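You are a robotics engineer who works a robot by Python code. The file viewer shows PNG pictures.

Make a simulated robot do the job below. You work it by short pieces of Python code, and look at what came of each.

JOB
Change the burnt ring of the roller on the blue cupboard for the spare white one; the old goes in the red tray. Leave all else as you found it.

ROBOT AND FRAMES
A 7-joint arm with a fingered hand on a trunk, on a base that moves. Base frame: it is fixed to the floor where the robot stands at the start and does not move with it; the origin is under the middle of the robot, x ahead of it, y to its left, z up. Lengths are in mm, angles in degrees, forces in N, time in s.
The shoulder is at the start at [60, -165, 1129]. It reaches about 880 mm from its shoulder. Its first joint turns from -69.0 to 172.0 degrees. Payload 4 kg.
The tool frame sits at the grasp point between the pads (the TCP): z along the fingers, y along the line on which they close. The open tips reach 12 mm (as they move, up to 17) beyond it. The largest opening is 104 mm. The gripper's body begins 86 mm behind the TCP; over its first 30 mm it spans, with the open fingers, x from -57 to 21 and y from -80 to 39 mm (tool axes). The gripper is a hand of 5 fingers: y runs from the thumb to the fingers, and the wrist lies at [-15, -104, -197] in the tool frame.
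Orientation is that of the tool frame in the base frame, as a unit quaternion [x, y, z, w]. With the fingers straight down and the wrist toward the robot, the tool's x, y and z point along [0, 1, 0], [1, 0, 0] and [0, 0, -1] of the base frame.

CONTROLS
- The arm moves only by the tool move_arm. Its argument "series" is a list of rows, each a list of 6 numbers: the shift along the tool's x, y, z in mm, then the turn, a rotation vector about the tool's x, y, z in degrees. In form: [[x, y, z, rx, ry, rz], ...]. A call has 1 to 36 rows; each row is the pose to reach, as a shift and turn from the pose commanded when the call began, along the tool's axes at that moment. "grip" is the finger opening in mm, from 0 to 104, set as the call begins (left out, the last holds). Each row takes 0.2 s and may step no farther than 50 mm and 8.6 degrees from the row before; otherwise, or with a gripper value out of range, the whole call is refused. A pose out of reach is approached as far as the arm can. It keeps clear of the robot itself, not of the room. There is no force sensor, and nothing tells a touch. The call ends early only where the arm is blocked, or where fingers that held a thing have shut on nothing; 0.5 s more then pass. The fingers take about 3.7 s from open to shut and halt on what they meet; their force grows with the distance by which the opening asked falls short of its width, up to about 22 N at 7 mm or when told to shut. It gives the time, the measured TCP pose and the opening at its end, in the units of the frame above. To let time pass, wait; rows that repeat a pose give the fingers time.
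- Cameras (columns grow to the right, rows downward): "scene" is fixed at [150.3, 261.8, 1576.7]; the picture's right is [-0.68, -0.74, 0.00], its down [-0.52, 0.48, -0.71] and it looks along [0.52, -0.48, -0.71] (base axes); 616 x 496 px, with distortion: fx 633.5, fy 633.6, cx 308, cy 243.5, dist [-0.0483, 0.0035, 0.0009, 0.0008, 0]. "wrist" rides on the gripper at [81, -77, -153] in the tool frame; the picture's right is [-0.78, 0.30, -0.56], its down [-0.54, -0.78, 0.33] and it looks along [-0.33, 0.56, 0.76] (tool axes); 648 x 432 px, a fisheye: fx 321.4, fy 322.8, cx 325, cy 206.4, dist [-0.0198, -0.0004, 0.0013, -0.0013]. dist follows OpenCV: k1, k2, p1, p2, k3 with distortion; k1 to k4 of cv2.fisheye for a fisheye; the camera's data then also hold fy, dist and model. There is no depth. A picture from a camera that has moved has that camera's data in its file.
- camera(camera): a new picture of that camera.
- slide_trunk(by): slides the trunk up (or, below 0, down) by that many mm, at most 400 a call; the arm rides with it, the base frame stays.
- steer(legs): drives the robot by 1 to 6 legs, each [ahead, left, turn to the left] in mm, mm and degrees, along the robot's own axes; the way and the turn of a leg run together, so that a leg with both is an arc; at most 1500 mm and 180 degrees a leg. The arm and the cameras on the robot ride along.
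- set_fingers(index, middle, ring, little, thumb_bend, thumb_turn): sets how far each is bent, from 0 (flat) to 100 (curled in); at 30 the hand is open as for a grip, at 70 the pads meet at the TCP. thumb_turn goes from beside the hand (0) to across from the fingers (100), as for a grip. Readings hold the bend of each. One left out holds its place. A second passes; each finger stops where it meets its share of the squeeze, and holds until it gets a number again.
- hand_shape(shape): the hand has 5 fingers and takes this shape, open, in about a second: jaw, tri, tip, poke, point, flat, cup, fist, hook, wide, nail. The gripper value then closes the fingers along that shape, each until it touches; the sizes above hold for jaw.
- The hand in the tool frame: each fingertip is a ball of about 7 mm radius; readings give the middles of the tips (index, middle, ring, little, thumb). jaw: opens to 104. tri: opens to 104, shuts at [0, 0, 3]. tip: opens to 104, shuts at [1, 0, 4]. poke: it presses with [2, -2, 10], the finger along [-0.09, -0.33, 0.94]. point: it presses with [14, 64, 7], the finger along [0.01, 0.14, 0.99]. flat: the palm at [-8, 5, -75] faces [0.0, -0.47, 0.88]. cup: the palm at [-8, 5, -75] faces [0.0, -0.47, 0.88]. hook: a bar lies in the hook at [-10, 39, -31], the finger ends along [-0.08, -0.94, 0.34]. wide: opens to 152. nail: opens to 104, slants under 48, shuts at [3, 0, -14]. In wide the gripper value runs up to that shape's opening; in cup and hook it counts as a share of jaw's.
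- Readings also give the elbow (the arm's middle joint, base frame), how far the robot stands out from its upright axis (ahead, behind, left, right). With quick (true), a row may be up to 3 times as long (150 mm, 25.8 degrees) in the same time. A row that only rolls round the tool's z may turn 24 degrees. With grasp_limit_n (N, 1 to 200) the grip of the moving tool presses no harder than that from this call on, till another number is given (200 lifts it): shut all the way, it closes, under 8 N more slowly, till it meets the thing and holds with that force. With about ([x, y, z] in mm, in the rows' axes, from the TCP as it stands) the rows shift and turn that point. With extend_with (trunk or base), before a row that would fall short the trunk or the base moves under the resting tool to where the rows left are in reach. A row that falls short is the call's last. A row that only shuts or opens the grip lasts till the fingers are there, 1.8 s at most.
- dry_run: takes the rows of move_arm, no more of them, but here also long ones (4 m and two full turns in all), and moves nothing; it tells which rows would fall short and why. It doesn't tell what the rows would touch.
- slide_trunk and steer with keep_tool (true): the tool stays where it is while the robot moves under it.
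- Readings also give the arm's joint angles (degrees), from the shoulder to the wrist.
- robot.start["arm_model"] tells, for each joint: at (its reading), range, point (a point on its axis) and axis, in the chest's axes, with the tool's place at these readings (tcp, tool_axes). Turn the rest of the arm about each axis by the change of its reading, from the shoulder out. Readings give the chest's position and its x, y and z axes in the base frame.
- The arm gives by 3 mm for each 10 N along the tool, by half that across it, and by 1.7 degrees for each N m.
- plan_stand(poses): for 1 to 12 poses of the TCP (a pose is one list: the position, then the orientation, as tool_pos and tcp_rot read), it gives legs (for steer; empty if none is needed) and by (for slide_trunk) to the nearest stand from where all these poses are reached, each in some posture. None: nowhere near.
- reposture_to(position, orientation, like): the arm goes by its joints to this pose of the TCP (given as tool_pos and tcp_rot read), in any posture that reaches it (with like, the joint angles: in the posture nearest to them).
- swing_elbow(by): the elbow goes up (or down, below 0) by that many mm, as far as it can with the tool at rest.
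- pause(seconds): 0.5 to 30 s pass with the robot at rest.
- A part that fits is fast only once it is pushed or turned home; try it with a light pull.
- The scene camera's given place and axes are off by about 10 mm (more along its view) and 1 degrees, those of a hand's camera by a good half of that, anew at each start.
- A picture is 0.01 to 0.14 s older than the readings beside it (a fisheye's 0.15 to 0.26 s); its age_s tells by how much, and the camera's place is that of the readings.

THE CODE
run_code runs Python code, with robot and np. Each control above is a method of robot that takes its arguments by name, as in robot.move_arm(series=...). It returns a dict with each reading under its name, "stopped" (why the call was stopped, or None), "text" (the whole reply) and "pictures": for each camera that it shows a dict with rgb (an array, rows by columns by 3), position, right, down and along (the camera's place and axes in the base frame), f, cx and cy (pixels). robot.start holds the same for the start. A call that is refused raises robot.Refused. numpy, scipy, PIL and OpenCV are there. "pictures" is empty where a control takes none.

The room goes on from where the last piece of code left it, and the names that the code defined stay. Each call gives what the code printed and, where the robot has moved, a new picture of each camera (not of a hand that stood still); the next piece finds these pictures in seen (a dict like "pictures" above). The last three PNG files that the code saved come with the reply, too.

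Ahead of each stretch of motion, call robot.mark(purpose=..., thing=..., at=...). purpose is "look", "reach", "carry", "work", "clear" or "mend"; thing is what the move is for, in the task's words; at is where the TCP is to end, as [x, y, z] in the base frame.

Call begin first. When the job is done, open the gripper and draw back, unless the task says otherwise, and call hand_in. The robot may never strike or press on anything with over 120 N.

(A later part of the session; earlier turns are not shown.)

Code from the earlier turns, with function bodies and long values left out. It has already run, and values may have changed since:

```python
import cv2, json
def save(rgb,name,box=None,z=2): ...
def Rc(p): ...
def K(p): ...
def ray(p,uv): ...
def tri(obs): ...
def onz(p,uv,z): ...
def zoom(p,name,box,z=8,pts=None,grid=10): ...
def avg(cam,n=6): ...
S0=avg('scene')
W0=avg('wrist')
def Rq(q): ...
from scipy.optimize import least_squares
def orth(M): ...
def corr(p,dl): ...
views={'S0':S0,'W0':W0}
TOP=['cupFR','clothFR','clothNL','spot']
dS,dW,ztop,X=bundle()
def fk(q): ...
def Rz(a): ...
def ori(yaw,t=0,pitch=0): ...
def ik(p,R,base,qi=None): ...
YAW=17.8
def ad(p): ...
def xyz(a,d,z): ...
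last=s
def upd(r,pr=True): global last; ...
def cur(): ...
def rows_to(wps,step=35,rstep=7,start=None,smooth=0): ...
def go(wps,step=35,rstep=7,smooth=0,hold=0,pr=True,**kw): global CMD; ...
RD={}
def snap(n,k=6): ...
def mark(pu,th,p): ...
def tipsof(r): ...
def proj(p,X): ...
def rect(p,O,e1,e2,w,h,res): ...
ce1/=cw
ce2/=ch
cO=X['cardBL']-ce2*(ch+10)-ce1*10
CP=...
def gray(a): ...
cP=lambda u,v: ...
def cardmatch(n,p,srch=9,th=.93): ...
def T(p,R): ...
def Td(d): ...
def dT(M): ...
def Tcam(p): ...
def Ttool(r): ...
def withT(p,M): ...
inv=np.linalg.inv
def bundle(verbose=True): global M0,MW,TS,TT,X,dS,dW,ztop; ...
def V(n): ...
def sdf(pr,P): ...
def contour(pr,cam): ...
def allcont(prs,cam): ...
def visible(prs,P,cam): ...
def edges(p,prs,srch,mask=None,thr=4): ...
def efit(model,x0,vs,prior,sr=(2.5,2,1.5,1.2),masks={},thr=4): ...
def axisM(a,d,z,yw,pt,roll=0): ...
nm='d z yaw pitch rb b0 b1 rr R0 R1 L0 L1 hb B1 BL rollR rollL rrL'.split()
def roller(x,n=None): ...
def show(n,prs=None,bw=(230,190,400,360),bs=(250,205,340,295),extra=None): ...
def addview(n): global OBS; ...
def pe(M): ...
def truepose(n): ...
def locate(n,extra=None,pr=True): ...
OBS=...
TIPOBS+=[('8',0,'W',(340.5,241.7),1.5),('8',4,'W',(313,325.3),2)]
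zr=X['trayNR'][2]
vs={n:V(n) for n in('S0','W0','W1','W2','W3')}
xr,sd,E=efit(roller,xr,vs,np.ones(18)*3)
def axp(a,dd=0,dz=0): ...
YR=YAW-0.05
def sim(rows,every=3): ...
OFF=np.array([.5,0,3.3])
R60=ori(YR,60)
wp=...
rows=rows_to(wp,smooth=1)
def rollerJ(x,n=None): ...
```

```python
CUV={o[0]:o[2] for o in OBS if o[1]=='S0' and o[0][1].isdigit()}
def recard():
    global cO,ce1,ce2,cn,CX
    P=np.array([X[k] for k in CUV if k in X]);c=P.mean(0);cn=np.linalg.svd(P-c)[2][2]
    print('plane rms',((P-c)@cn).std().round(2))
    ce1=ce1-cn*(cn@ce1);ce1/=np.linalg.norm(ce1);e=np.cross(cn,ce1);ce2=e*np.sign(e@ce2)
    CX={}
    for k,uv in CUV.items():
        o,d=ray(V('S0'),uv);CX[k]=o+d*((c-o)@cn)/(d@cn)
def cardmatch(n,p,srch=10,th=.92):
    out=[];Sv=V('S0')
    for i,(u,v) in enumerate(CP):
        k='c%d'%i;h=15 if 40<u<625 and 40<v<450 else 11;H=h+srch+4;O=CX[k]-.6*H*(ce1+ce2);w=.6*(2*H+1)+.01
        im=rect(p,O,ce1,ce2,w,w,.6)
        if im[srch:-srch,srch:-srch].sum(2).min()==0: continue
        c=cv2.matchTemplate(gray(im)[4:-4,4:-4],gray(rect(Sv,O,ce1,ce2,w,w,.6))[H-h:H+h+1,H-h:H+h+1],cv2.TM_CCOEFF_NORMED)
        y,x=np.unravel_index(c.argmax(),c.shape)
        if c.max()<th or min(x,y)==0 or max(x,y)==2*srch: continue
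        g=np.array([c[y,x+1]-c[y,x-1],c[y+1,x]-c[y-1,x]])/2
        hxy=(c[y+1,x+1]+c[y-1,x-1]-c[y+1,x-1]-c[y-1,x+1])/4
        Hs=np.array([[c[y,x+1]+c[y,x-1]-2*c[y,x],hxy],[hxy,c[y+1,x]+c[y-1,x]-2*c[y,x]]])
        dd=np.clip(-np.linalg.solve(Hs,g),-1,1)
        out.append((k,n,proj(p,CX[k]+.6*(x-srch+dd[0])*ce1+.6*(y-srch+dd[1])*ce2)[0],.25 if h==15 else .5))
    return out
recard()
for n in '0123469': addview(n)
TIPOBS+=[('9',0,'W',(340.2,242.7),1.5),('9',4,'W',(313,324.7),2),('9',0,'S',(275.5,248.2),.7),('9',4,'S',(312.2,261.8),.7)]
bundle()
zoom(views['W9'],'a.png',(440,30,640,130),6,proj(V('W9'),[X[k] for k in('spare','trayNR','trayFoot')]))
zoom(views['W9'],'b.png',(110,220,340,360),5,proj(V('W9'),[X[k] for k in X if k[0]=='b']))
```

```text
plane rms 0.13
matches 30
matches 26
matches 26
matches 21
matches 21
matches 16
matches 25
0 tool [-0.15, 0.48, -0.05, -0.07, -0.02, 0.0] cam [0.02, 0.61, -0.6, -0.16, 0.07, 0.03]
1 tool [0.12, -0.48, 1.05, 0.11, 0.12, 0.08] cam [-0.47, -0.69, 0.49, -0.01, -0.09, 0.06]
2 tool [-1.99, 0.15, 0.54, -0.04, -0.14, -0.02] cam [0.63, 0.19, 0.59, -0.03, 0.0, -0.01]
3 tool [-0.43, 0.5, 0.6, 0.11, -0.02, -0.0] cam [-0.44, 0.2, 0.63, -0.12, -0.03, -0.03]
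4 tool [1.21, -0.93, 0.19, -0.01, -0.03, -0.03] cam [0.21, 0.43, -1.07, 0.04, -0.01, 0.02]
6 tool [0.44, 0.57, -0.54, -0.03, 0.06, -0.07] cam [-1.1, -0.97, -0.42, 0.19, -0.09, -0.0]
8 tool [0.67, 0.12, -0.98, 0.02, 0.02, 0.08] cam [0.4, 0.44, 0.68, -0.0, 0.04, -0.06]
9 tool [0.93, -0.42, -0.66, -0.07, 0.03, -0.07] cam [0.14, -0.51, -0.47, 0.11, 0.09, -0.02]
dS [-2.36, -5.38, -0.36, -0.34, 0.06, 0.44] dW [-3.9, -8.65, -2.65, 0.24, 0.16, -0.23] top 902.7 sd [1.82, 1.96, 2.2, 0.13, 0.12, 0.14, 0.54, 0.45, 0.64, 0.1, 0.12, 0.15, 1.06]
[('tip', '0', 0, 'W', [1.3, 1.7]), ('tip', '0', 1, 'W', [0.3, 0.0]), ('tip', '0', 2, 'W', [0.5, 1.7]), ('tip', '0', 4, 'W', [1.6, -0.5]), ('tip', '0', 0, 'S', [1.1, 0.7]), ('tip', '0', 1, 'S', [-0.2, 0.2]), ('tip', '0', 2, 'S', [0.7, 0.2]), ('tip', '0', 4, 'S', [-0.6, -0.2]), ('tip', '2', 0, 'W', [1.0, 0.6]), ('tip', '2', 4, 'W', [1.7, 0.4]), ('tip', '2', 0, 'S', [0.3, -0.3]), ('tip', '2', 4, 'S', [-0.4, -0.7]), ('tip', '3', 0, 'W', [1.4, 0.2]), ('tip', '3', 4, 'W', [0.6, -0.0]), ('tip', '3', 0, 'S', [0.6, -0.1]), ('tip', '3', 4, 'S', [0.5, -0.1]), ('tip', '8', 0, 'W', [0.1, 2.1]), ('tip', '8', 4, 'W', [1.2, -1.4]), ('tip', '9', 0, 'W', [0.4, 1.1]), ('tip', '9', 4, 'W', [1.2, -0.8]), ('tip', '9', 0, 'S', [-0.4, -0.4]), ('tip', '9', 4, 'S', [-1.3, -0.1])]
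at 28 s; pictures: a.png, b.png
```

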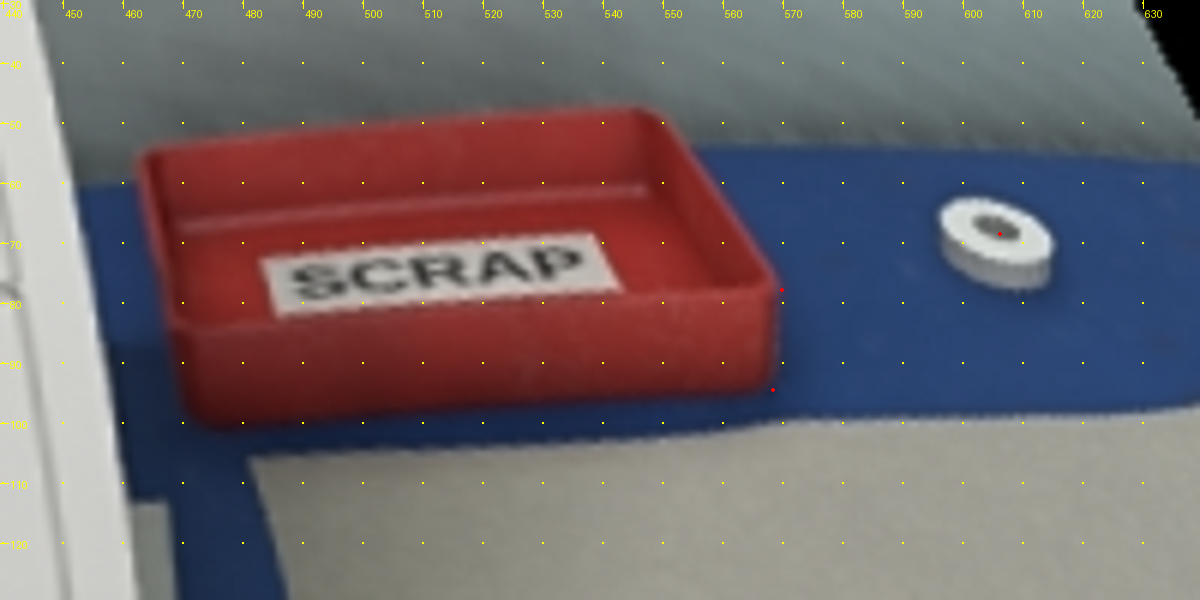

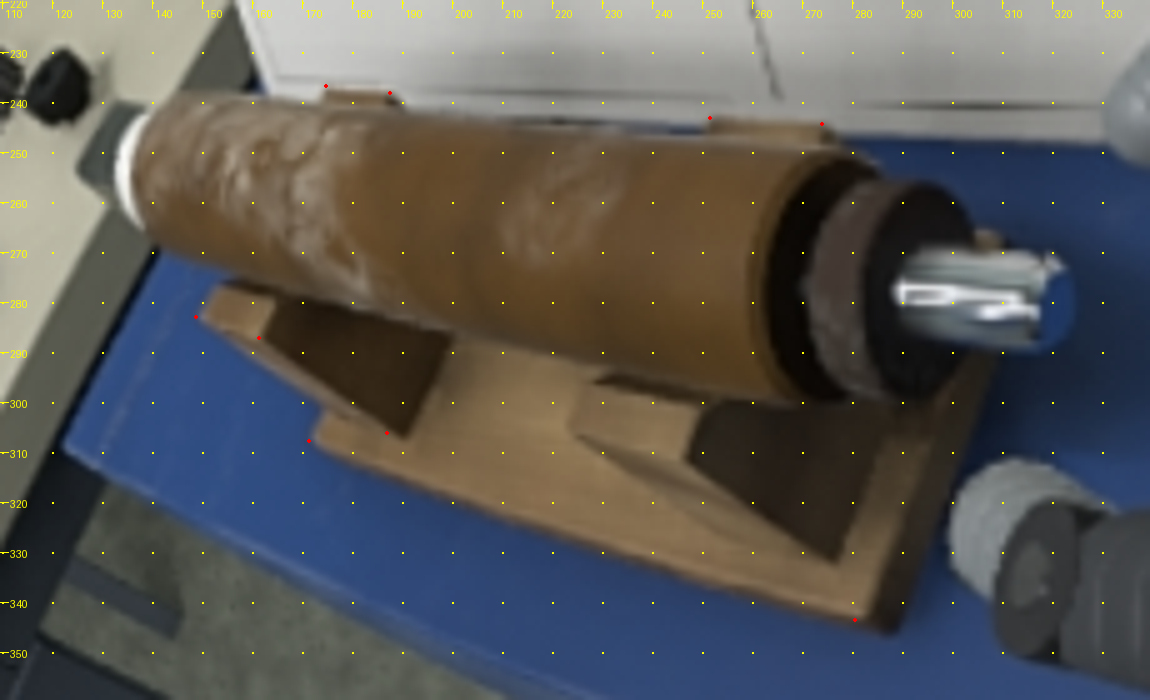

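```python
OBS+=[(k,'W9',uv,.6) for k,uv in {'spare':(605.6,67.5),'clothFL':(480.7,105.5),'baseR':(282,344),'baseL':(171.5,307.8),'blkL_in':(161.3,287.3),'bRfar':(251.6,243),'bRfar2':(274,244.3),'bLfoot':(190,307),'cardMid':(442.5,78),'labFL':(483,72.4),'labFR':(538,68.3)}.items()]
OBS+=[('labFL','W8',(346,42),.6),('labFR','W8',(399.5,86.3),.6)]
TOP.append('clothFL')
bundle(False);recard()
nm2=nm+['rj','J1']
def rollerB(x,n=None):
    p=roller(x[:18])
    return p if n in('S0','W0','W1','W2','W3') else p[:4]+[dict(kind='cyl',M=p[0]['M'],r=x[18],z0=0,z1=x[19]-280,n=8)]
vs={n:V(n) for n in('S0','W0','W1','W2','W3','W6','W9','S8')}
x0=np.r_[xr,6,302];x0[1]=961;x0[5]=99.5
xj,sd,E=efit(rollerB,x0,vs,np.ones(20)*3,sr=(3,2.5,2,1.5,1.2));xr=xj[:18]
print({k:(round(v,2),round(e,2)) for k,v,e in zip(nm2,xj.tolist(),sd.tolist())})
def spare(x,n=None): return [dict(kind='cyl',M=T(xyz(*x[:3]),np.eye(3)),r=x[3],z0=0,z1=x[4],hole=x[5])]
sp=ad(X['spare'])
xs,sd,E2=efit(spare,[sp[0],sp[1],sp[2]-8,14,8,6],{n:V(n) for n in('W0','W6','W8','W9')},np.ones(6)*3);print(xs.round(2).tolist(),sd.round(2).tolist())
for n in '34689': print(n,pe(TT[n]))
zoom(views['W9'],'a.png',(250,240,340,310),12,E['W9'][4])
zoom(views['W6'],'b.png',(220,195,310,275),12,E['W6'][4])
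zoom(views['W9'],'c.png',(585,55,625,85),20,E2['W9'][4])
```

```text
dS [-2.6, -6.26, -2.15, -0.4, 0.07, 0.56] dW [-3.73, -8.69, -3.03, 0.26, 0.13, -0.1] top 902.8 sd [1.81, 1.86, 1.86, 0.12, 0.12, 0.13, 0.5, 0.44, 0.57, 0.1, 0.11, 0.13, 1.04]
plane rms 0.1
{'d': (537.07, 0.03), 'z': (961.94, 0.05), 'yaw': (-0.08, 0.01), 'pitch': (0.21, 0.02), 'rb': (18.11, 0.01), 'b0': (96.6, 0.06), 'b1': (266.72, 0.04), 'rr': (14.01, 0.03), 'R0': (273.17, 0.03), 'R1': (281.09, 0.05), 'L0': (83.15, 0.05), 'L1': (91.08, 0.04), 'hb': (10.14, 0.04), 'B1': (305.47, 0.09), 'BL': (57.94, 0.08), 'rollR': (-0.7, 0.71), 'rollL': (-0.57, 0.56), 'rrL': (14.47, 0.04), 'rj': (5.78, 0.05), 'J1': (299.73, 0.07)}
[590.89, 863.0, 903.51, 14.36, 7.19, 5.77] [0.32, 0.5, 0.3, 0.07, 0.12, 0.13]
3 ([295.63, 536.19, 966.9], [0.03, 0.0, 0.21])
4 ([295.52, 537.21, 964.59], [0.05, 0.14, -0.42])
6 ([330.53, 538.47, 962.8], [0.25, 0.04, -0.26])
8 ([469.85, 619.41, 917.73], [0.12, 0.06, -0.46])
9 ([308.33, 538.49, 962.49], [0.02, -0.05, 59.98])
at 28 s; pictures: a.png, b.png, c.png
```

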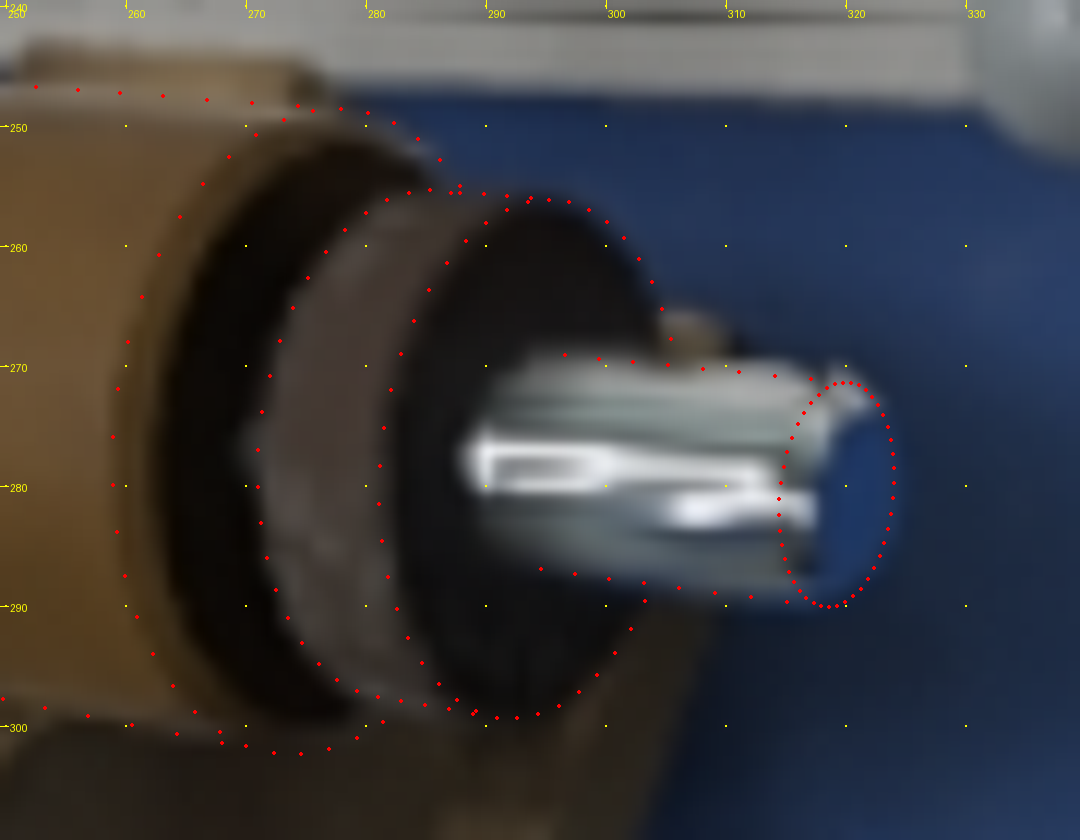

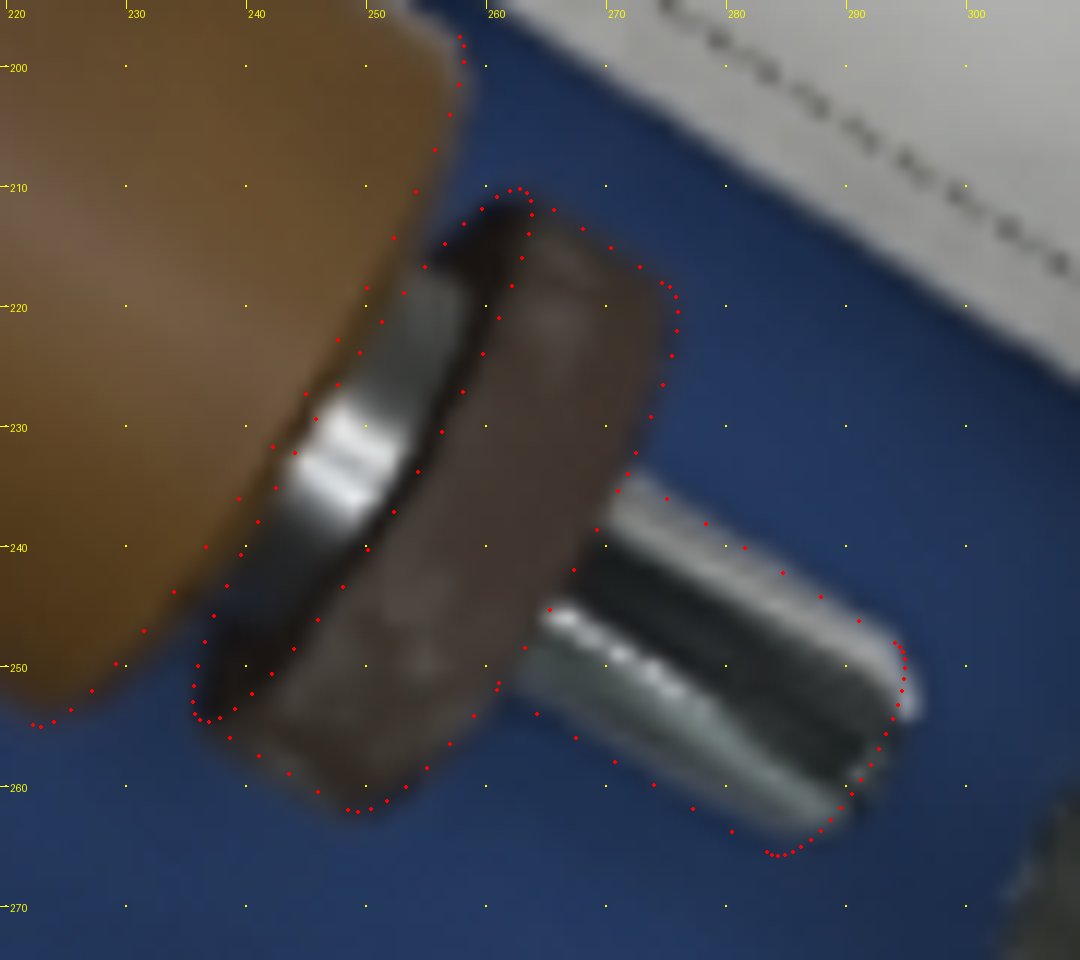

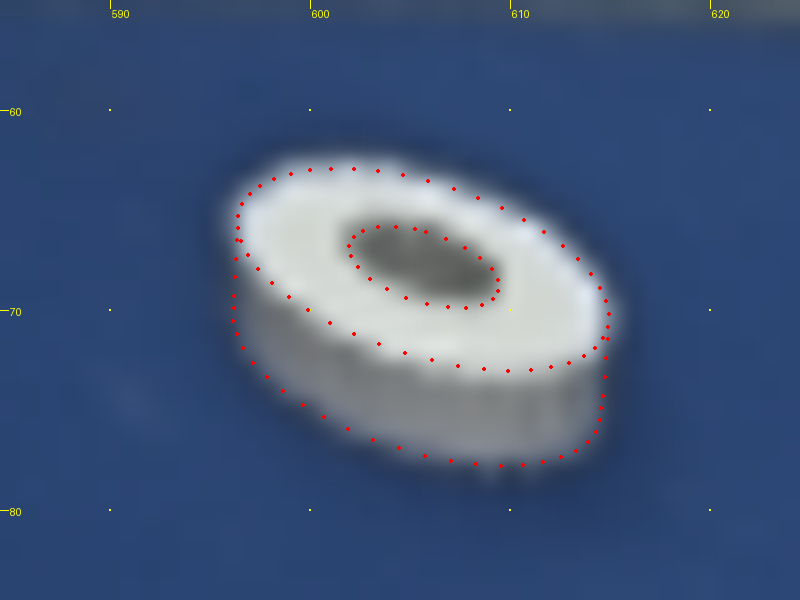

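```python
def axp(a,dd=0,dz=0): return xyz(a,537.07-0.0014*(a-280)+dd,961.9+dz)
ti,e1=tri([(V('W9'),(340.2,242.7)),(V('S9'),(275.5,248.2))]);tt_,e2=tri([(V('W9'),(313,324.7)),(V('S9'),(312.2,261.8))])
tl=lambda n,P:(inv(TT[n])@np.r_[P,1])[:3]
print(ad(ti),ad(tt_),e1,e2,tl('9',ti),tl('9',tt_),ad(tipsof(RD['9'])[0]),ad(tipsof(RD['9'])[4]))
mid=(tl('9',ti)+tl('9',tt_))/2;print(mid)
```

```text
[304.3 565.6 960.1] [305.2 508.4 961.2] [0.7, 0.7] [0.5, 0.5] [-0.1 27.2  4.6] [  0.5 -30.    3.4] [304.5 566.1 958.8] [305.1 510.3 959.3]
[ 0.2 -1.4  4. ]
at 28 s; pictures: none, as the robot has not moved
```

```python
OFF=np.array([.4,-.3,3.4])
CMD=(TT['9'][:3,3]-[0,0,.6],R60)
pr_=axp(277.4)-R60@OFF
mark('reach','burnt ring',pr_)
go([(pr_,R60)],step=9,grip=38);print(last['fingertips'])
snap('10');locate('10');print(ad((TT['10']@np.r_[OFF,1])[:3]))
show('10',rollerB(xj))
```

```text
t 29.7 ad [281.  537.3 962.8] dyaw,pitch,tilt [0.03, 0.15, 59.87] gap 38.0 stop None q [40.4, 44.1, -84.3, 128.1, -8.8, -39.4, 131.4] elb [ 773.  378. 1075.]
[[-0.2, 25.4, 4.0], [-8.5, -3.7, -47.4], [-25.4, -7.1, -55.1], [-36.1, -8.6, -62.0], [0.6, -27.1, 2.8]]
loc 10 25 ([278.25, 537.24, 962.71], [0.05, 0.07, 59.91]) cmd ([280.54, 537.37, 963.25], [-0.05, 0.0, 60.0]) rms 0.99
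[275.1 536.9 961.4]
at 30 s; pictures: scene, wrist, a.png, b.png
```

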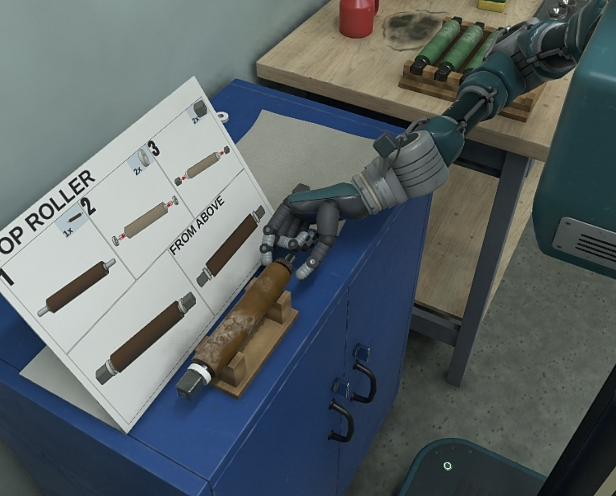

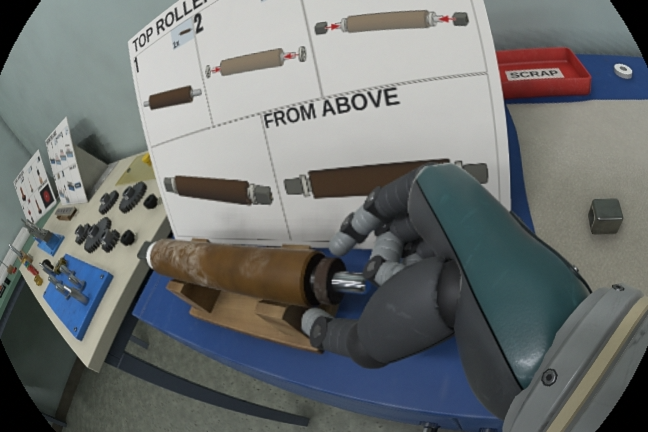

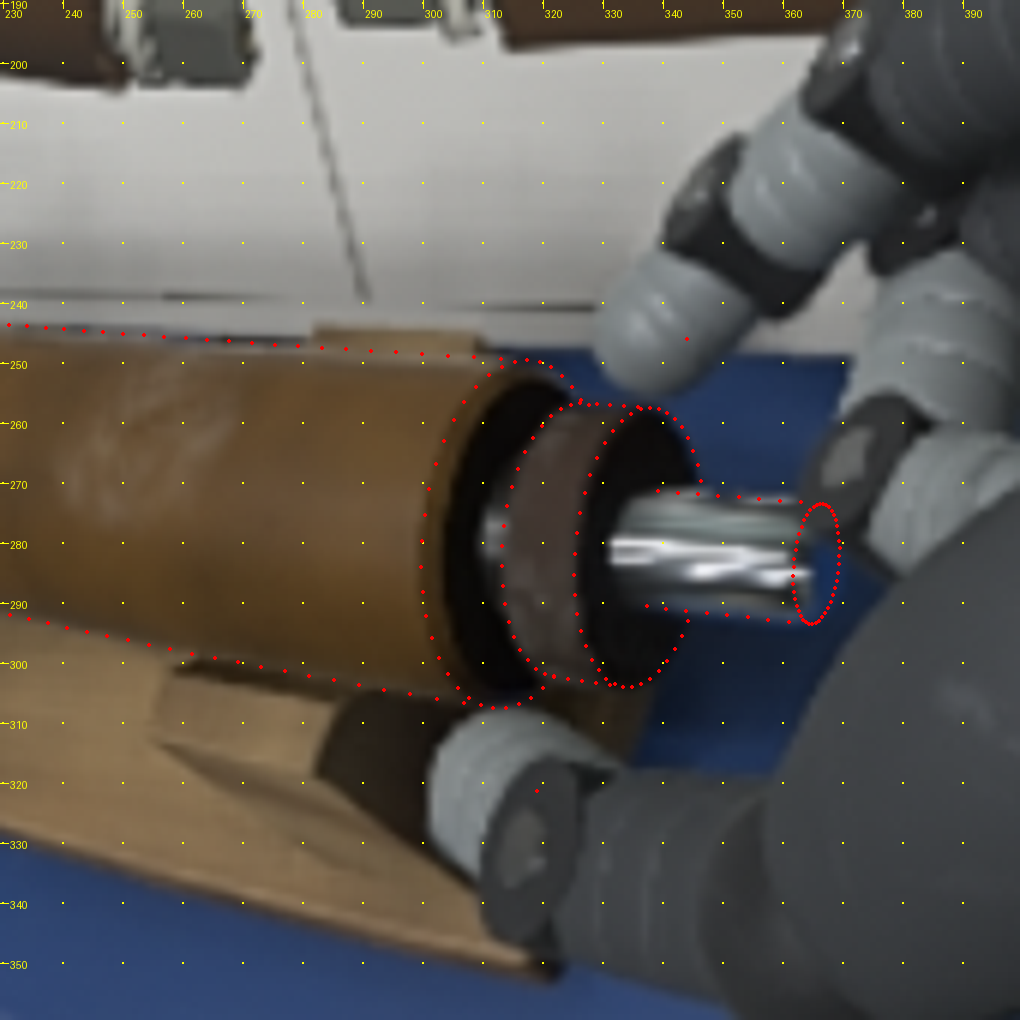

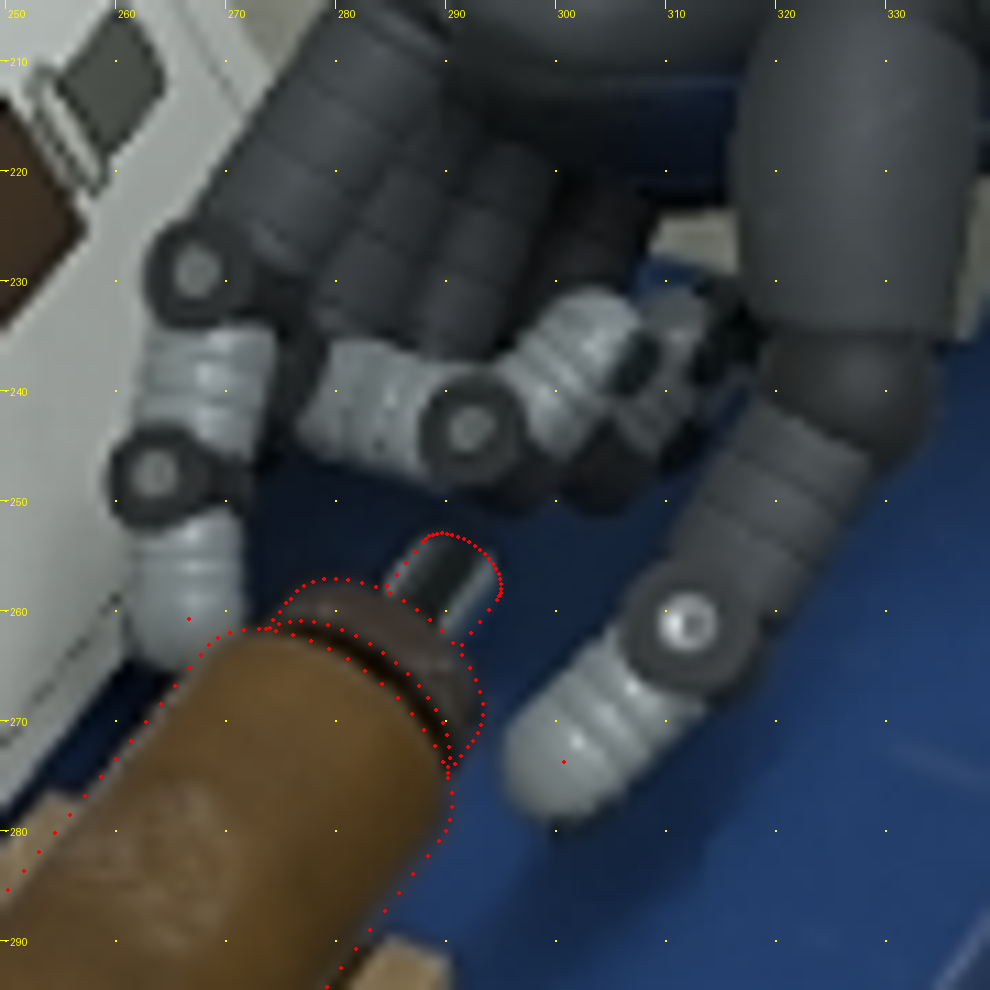

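```python
print(pe(truepose('10')))
ti,e1=tri([(V('W10'),(338.6,244.8)),(V('S10'),(266.5,260.5))]);tt_,e2=tri([(V('W10'),(314.2,321.3)),(V('S10'),(301,273.2))])
print(ad(ti),ad(tt_),e1,e2,tl('10',ti),tl('10',tt_))
for n in ['3','4','6','8','9','10']:
    r=RD[n];a,B,_=fk(np.array(r['joint angles']));CR=orth(np.array(r['chest axes']).T)
    print(n,'vis',pe(TT[n]),'tool',(ad(r['tool_pos'])-ad(TT[n][:3,3])),'cam',ad(truepose(n)[:3,3])-ad(TT[n][:3,3]),'fk',ad(CR@a+r['chest position'])-ad(TT[n][:3,3]),r['chest position'])
```

```text
([280.83, 536.65, 962.27], [0.12, 0.12, 59.9])
[275.5 561.4 963.8] [277. 509. 965.] [0.0, 0.0] [0.1, 0.1] [ 2.3 24.2  1.8] [  2.6 -28.2  -0. ]
3 vis ([295.63, 536.19, 966.9], [0.03, 0.0, 0.21]) tool [-0.4 -0.6  0.7] cam [-0.   0.2  1. ] fk [-3.8 -0.8  2. ] [263.5, -319.1, 1269.7]
4 vis ([295.52, 537.21, 964.59], [0.05, 0.14, -0.42]) tool [1.3 0.8 0.3] cam [ 0.1  0.7 -0.7] fk [-3.1 -1.   2.2] [263.6, -319.3, 1269.7]
6 vis ([330.53, 538.47, 962.8], [0.25, 0.04, -0.26]) tool [ 0.4 -0.6 -0.4] cam [ 2.  -0.7  0.2] fk [-2.6 -1.5  2.9] [263.7, -319.6, 1269.9]
8 vis ([469.85, 619.41, 917.73], [0.12, 0.06, -0.46]) tool [ 0.8 -0.  -1.2] cam [-0.8 -0.1  0.1] fk [-2.1 -0.9  1.3] [263.0, -321.8, 1268.2]
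9 vis ([308.33, 538.49, 962.49], [0.02, -0.05, 59.98]) tool [-0.1  0.4 -1.2] cam [-0.7 -0.6 -0.7] fk [-4.4 -2.5  0.1] [262.5, -320.8, 1269.1]
10 vis ([278.25, 537.24, 962.71], [0.05, 0.07, 59.91]) tool [2.8 0.1 0.1] cam [ 2.6 -0.6 -0.4] fk [-1.3 -0.1  0.4] [263.5, -319.7, 1267.5]
at 30 s; pictures: none, as the robot has not moved
```

```python
import time
old=views['W10']
snap('10');locate('10');print(views['W10']['age_s'],old['age_s'],pe(truepose('10')),np.abs(old['rgb'].astype(int)-views['W10']['rgb']).mean())
r=robot.camera(camera='wrist');print({k:v for k,v in r.items() if k!='pictures'})
show('10',rollerB(xj))
```

```text
loc 10 25 ([278.25, 537.24, 962.71], [0.05, 0.07, 59.91]) cmd ([280.54, 537.37, 963.25], [-0.05, 0.0, 60.0]) rms 0.99
0.236 0.236 ([280.83, 536.65, 962.27], [0.12, 0.12, 59.9]) 1.0008930612711477
{'stopped': None, 'text': 'taken', 'taken': ''}
at 30 s; pictures: a.png, b.png
```

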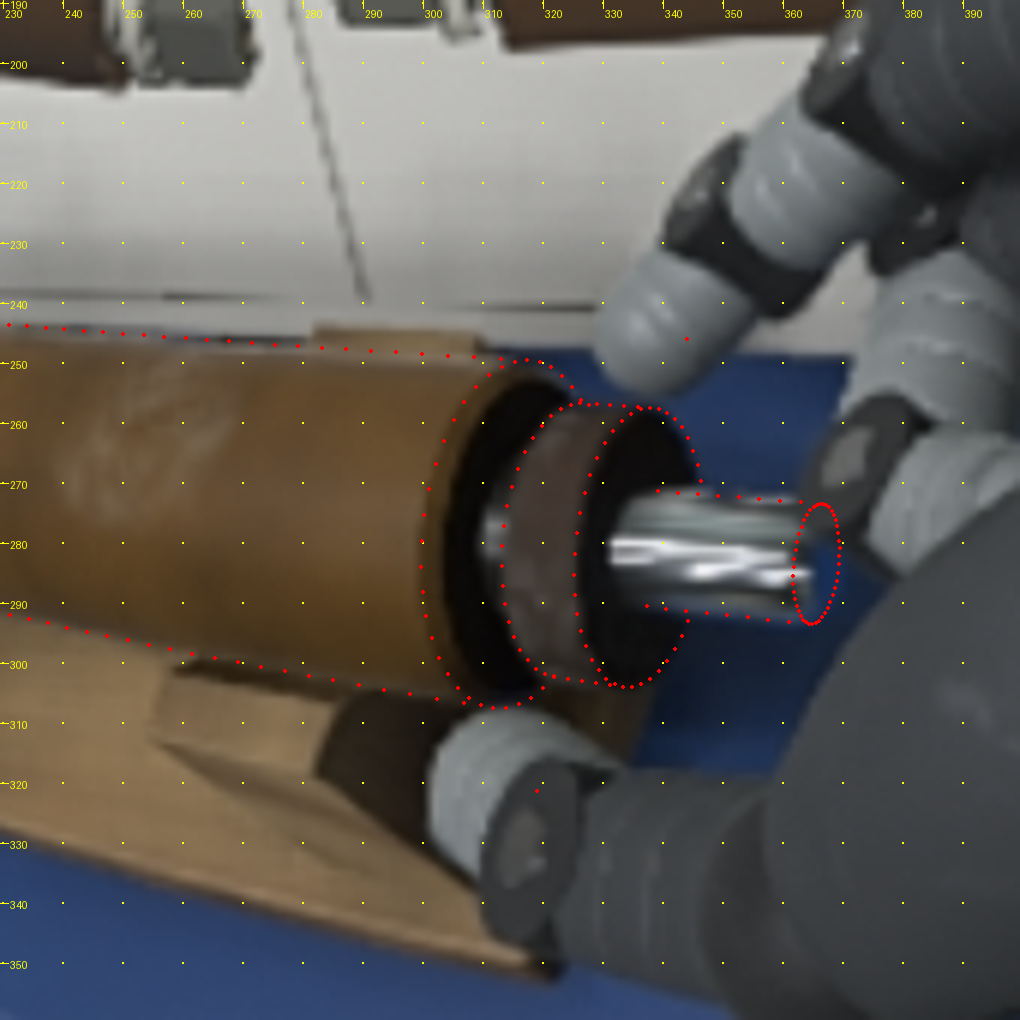

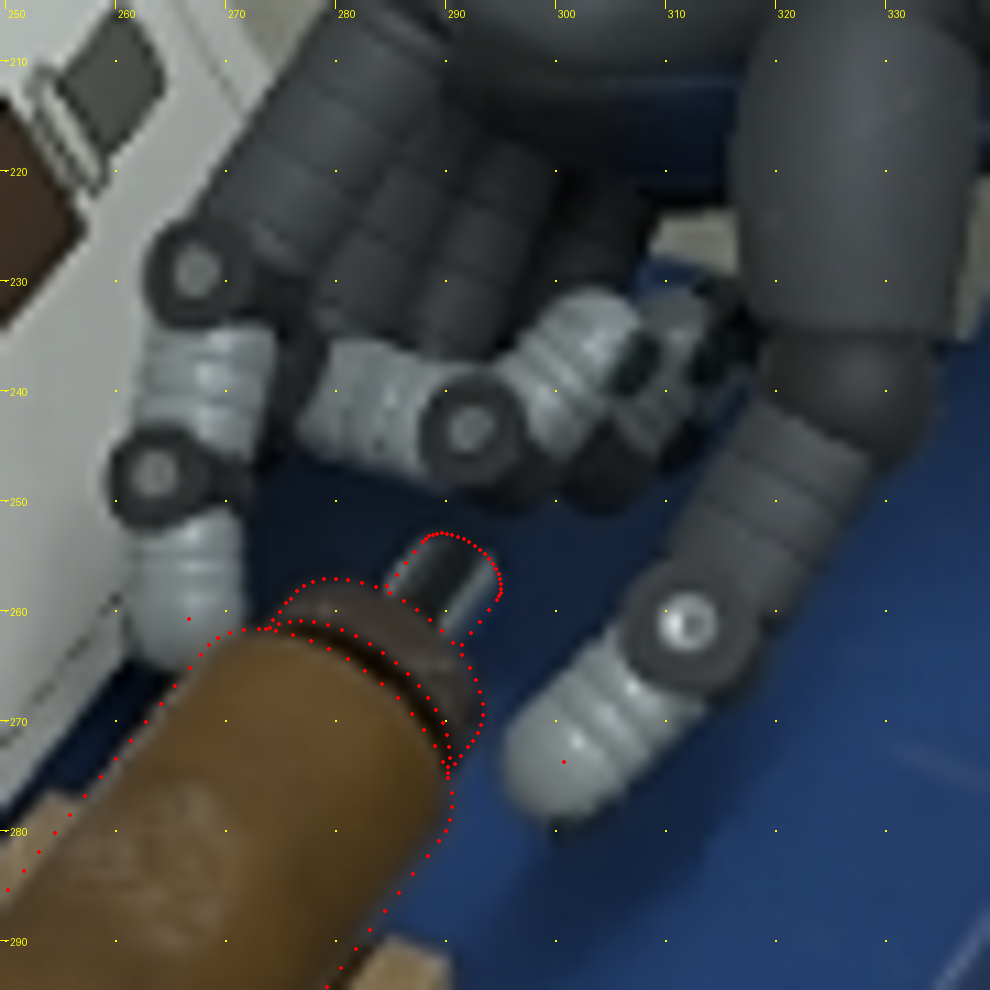

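```python
def rest(n,t=.5,loc=True):
    upd(robot.pause(seconds=t));snap(n)
    if loc: locate(n)
    print('camread',pe(truepose(n)),last['fingertips'][0],last['fingertips'][4])
rest('10')
show('10',rollerB(xj))
```

```text
t 30.2 ad [281.2 537.4 963. ] dyaw,pitch,tilt [0.03, 0.15, 59.87] gap 38.0 stop None q [40.4, 44.1, -84.3, 128.1, -8.9, -39.3, 131.4] elb [ 773.  378. 1075.]
loc 10 25 ([278.02, 537.41, 962.55], [0.03, 0.08, 59.89]) cmd ([280.54, 537.37, 963.25], [-0.05, 0.0, 60.0]) rms 1.13
camread ([281.01, 536.65, 962.5], [0.12, 0.1, 59.91]) [-0.2, 25.4, 4.0] [0.6, -27.1, 2.8]
at 30 s; pictures: scene, wrist, a.png, b.png
```

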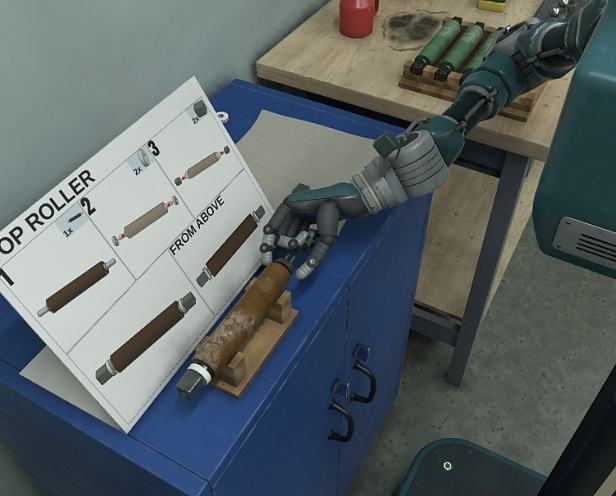

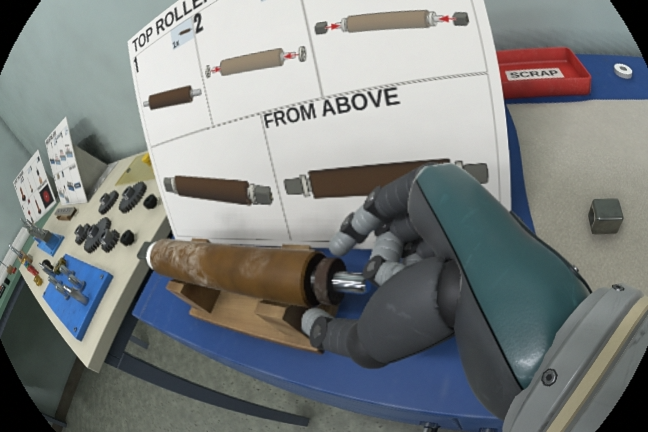

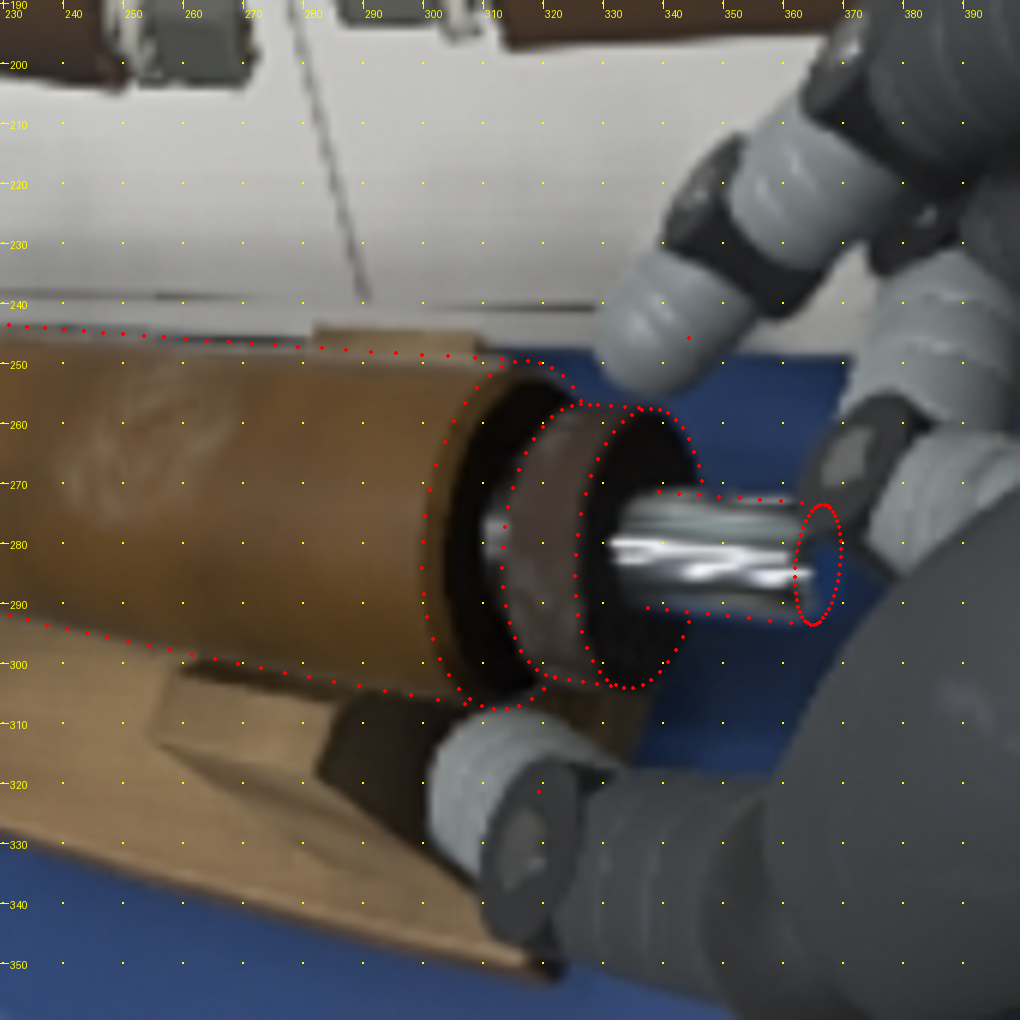

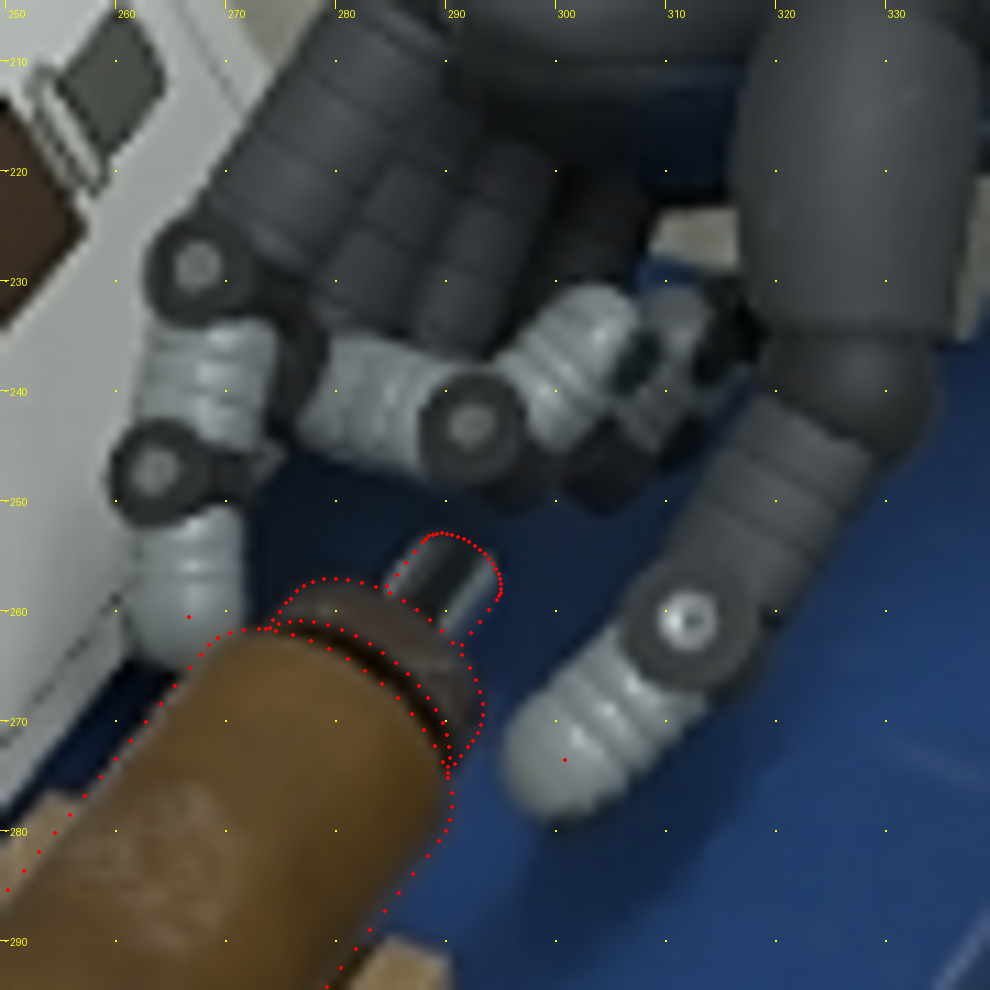

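```python
STALE={'1':8,'3':4,'6':4,'9':8,'2':1.5}
def bundle(verbose=True):
    global X,TT,MW,TS,ztop,M0,dS,dW
    ids=[n[1:] for n in views if n[0]=='W' and any(o[1]==n for o in OBS)]
    Ms=[inv(Ttool(RD[n[1:]]))@Tcam(views[n]) for n in views if n[0]=='W']
    M0=T(np.mean([m[:3,3] for m in Ms],0),orth(np.mean([m[:3,:3] for m in Ms],0)))
    cnt={}
    for o in OBS: cnt[o[0]]=cnt.get(o[0],0)+1
    names=sorted(k for k in cnt if cnt[k]>1);ix={k:i for i,k in enumerate(names)}
    X0=np.array([X[n] if n in X else tri([(V(v),uv) for k,v,uv,sg in OBS if k==n])[0] for n in names])
    by={}
    for k,v,uv,sg in OBS:
        if k in ix: by.setdefault(v,[]).append((ix[k],uv[0],uv[1],sg))
    by={v:np.array(a) for v,a in by.items()}
    nv=len(ids);off=13+6*nv
    x0=np.r_[dS,dW,ztop,np.zeros(6*nv),X0.ravel()]
    Tt=[Ttool(RD[i]) for i in ids];Tci=[inv(Tcam(views['W'+i])) for i in ids];TS0=Tcam(S0)
    Tm={i:(Ttool(RD[i])+truepose(i))/2 for i in ids}
    sgp=np.array([.5,.5,.5,.08,.08,.08])
    def res(x,det=False):
        P=x[off:].reshape(-1,3);mw=M0@Td(x[6:12]);ts=TS0@Td(x[:6]);r=[];D=[]
        tt={i:Tt[j]@Td(x[13+6*j:19+6*j]) for j,i in enumerate(ids)}
        cams={'W'+i:withT(W0,tt[i]@mw) for i in ids};sc=withT(S0,ts)
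        for v,a in by.items():
            e=proj(sc if v[0]=='S' else cams[v],P[a[:,0].astype(int)])-a[:,1:3];r.append((e/a[:,3:4]).ravel())
            if det: D+=[(names[int(a[i,0])],v,e[i].round(1).tolist()) for i in range(len(a)) if np.abs(e[i]/a[i,3]).max()>2.5]
        for i,f,c,uv,sg in TIPOBS:
            Y=((Tm[i] if c=='S' and i in STALE else tt[i])@np.r_[RD[i]['fingertips'][f],1])[:3];e=proj(sc if c=='S' else cams['W'+i],Y)[0]-uv;r.append(e/sg)
            if det: D.append((i,f,c,e.round(1).tolist()))
        for j,i in enumerate(ids):
            e1=x[13+6*j:19+6*j];e2=dT(M0@Tci[j]@tt[i]);r+=[e1/sgp/STALE.get(i,1),e2/sgp/STALE.get(i,1)]
            if det and verbose: print(i,'tool',e1.round(2).tolist(),'cam',e2.round(2).tolist())
        r.append([(P[ix[k],2]-x[12]-(.5 if k.startswith('cloth') else 0))/.7 for k in TOP if k in ix])
        r.append(x[:12]/np.array([7,7,12,.7,.7,.7,5,5,6,.5,.5,.5]))
        return (dict(zip(names,P)),tt,mw,ts,D) if det else np.concatenate(r)
    o=least_squares(res,x0,loss='soft_l1',f_scale=2,x_scale='jac',max_nfev=15)
    X,TT,MW,TS,D=res(o.x,True);dS,dW,ztop=o.x[:6],o.x[6:12],o.x[12]
    C=np.linalg.pinv(o.jac.T@o.jac)
    print('dS',dS.round(2).tolist(),'dW',dW.round(2).tolist(),'top',ztop.round(1),'sd',np.sqrt(np.diag(C))[:13].round(2).tolist())
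    if verbose: print(D)
addview('10')
TIPOBS+=[('10',0,'W',(338.6,244.8),1.5),('10',4,'W',(314.2,321.3),2),('10',0,'S',(266.6,260.2),.7),('10',4,'S',(301,273),.7)]
def refit():
    global xj,xr,xs,E,E2
    bundle();recard()
    vs={n:V(n) for n in('S0','W0','W1','W2','W3','W6','W9','W10','S8')}
    x0=xj.copy();sh=ad(X['bRfar2'])-REF[0];x0[0]+=sh[1];x0[1]+=sh[2];x0[[5,6,8,9,10,11,13,14,19]]+=sh[0];REF[0]=ad(X['bRfar2'])
    xj,sd,E=efit(rollerB,x0,vs,np.ones(20)*3,sr=(2,1.5,1.2));xr=xj[:18]
    print({k:round(v,2) for k,v,e in zip(nm2,xj.tolist(),sd.tolist())})
    sp=ad(X['spare'])
    xs,sd,E2=efit(spare,[sp[0],sp[1],sp[2]-7.5,14,7.5,6],{n:V(n) for n in('W0','W6','W8','W9','W10')},np.ones(6)*3);print(xs.round(2).tolist(),sd.round(2).tolist())
REF=[ad(X['bRfar2'])]
refit()
def axp(a,dd=0,dz=0): return xyz(a,xj[0]+np.radians(xj[2])*(a-280)+dd,xj[1]+dz)
ti,e1=tri([(V('W10'),(338.6,244.8)),(V('S10'),(266.6,260.2))]);tt_,e2=tri([(V('W10'),(314.2,321.3)),(V('S10'),(301,273))])
print(ad(ti),ad(tt_),e1,e2,tl('10',ti),tl('10',tt_),pe(TT['10']))
```

```text
matches 25
0 tool [0.19, 0.64, 0.18, -0.07, 0.04, -0.02] cam [-0.23, -1.12, -0.0, 0.09, -0.02, 0.1]
1 tool [0.14, -0.35, 1.04, 0.18, 0.12, 0.1] cam [0.79, 0.61, 0.63, 0.11, 0.1, 0.02]
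2 tool [-2.14, 0.31, 0.67, -0.02, -0.1, -0.05] cam [-1.02, 0.37, 0.35, 0.06, 0.03, -0.03]
3 tool [-0.33, 0.98, 1.14, 0.06, -0.01, -0.03] cam [-0.03, 0.1, 1.52, 0.07, -0.01, -0.0]
4 tool [1.4, -0.59, 0.54, 0.0, -0.02, -0.03] cam [0.23, -0.51, -0.39, -0.01, 0.04, -0.03]
6 tool [0.74, 0.69, -0.34, 0.07, 0.01, 0.04] cam [2.31, 0.69, 0.27, 0.01, 0.07, -0.03]
8 tool [0.81, 0.19, -1.12, 0.0, 0.05, 0.06] cam [-0.79, 0.18, 0.26, -0.01, -0.03, -0.06]
9 tool [-0.18, -0.41, -4.04, 0.05, -0.01, 0.03] cam [-0.91, 0.49, -4.18, -0.0, -0.09, 0.05]
10 tool [0.02, 0.08, -0.01, -0.0, -0.0, -0.03] cam [0.31, 0.7, -0.39, -0.05, -0.03, 0.05]
dS [-2.2, -5.56, 0.75, -0.37, 0.02, 0.59] dW [-3.33, -7.49, 0.28, 0.36, 0.18, -0.06] top 900.2 sd [1.72, 1.79, 1.94, 0.12, 0.12, 0.12, 0.48, 0.39, 0.53, 0.08, 0.11, 0.11, 1.03]
[('c30', 'W10', [0.2, 1.5]), ('0', 0, 'W', [0.7, 0.4]), ('0', 1, 'W', [0.0, -1.2]), ('0', 2, 'W', [0.5, 0.6]), ('0', 4, 'W', [0.5, 0.8]), ('0', 0, 'S', [0.9, 0.6]), ('0', 1, 'S', [-0.4, 0.1]), ('0', 2, 'S', [0.5, -0.0]), ('0', 4, 'S', [-0.6, -0.4]), ('2', 0, 'W', [0.4, -0.4]), ('2', 4, 'W', [0.8, 1.0]), ('2', 0, 'S', [-0.1, -0.0]), ('2', 4, 'S', [-0.6, -0.5]), ('3', 0, 'W', [0.8, -0.7]), ('3', 4, 'W', [-0.3, 0.3]), ('3', 0, 'S', [0.8, -0.5]), ('3', 4, 'S', [0.7, -0.6]), ('8', 0, 'W', [-0.5, 1.2]), ('8', 4, 'W', [0.3, -1.0]), ('9', 0, 'W', [-0.2, 0.2]), ('9', 4, 'W', [0.3, -0.4]), ('9', 0, 'S', [-0.2, 0.1]), ('9', 4, 'S', [-1.1, 0.3]), ('10', 0, 'W', [0.9, 0.3]), ('10', 4, 'W', [-0.3, -0.0]), ('10', 0, 'S', [0.2, 0.3]), ('10', 4, 'S', [0.0, 0.5])]
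plane rms 0.12
{'d': 538.53, 'z': 959.13, 'yaw': -0.09, 'pitch': 0.23, 'rb': 18.13, 'b0': 98.55, 'b1': 268.54, 'rr': 14.01, 'R0': 275.05, 'R1': 282.94, 'L0': 84.97, 'L1': 92.93, 'hb': 10.15, 'B1': 307.35, 'BL': 59.77, 'rollR': -0.42, 'rollL': -0.3, 'rrL': 14.48, 'rj': 5.84, 'J1': 301.65}
[594.28, 866.06, 900.0, 14.37, 7.24, 5.73] [0.28, 0.43, 0.25, 0.06, 0.11, 0.11]
[277.5 562.7 961.5] [278.9 510.4 962.6] [0.1, 0.1] [0.2, 0.2] [ 0.6 25.3  3.9] [  0.7 -27.    2.3] ([281.22, 537.43, 963.02], [0.04, 0.13, 59.87])
at 30 s; pictures: none, as the robot has not moved
```

```python
CMD=(TT['10'][:3,3].copy(),R60)
pr_=axp(279.1)-R60@np.array([.6,-.4,3.0])
mark('reach','burnt ring',pr_)
go([(pr_,R60)],grip=0,hold=4,grasp_limit_n=12)
rest('11')
show('11',rollerB(xj))
```

```text
t 31.6 ad [282.8 539.5 959.1] dyaw,pitch,tilt [0.13, 0.02, 59.78] gap 26.4 stop None q [40.0, 44.2, -84.2, 127.5, -9.2, -38.7, 131.5] elb [ 771.  373. 1073.]
t 32.1 ad [282.8 539.5 959.3] dyaw,pitch,tilt [0.17, 0.07, 59.86] gap 26.3 stop None q [40.0, 44.2, -84.2, 127.5, -9.2, -38.7, 131.5] elb [ 770.  374. 1074.]
loc 11 23 ([282.45, 539.03, 958.91], [0.08, 0.12, 59.86]) cmd ([282.0, 538.93, 960.12], [-0.05, 0.0, 60.0]) rms 0.6
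camread ([281.91, 539.5, 959.05], [0.12, 0.08, 59.94]) [1.0, 18.4, 3.9] [0.6, -19.8, 2.9]
at 32 s; pictures: scene, wrist, a.png, b.png
```

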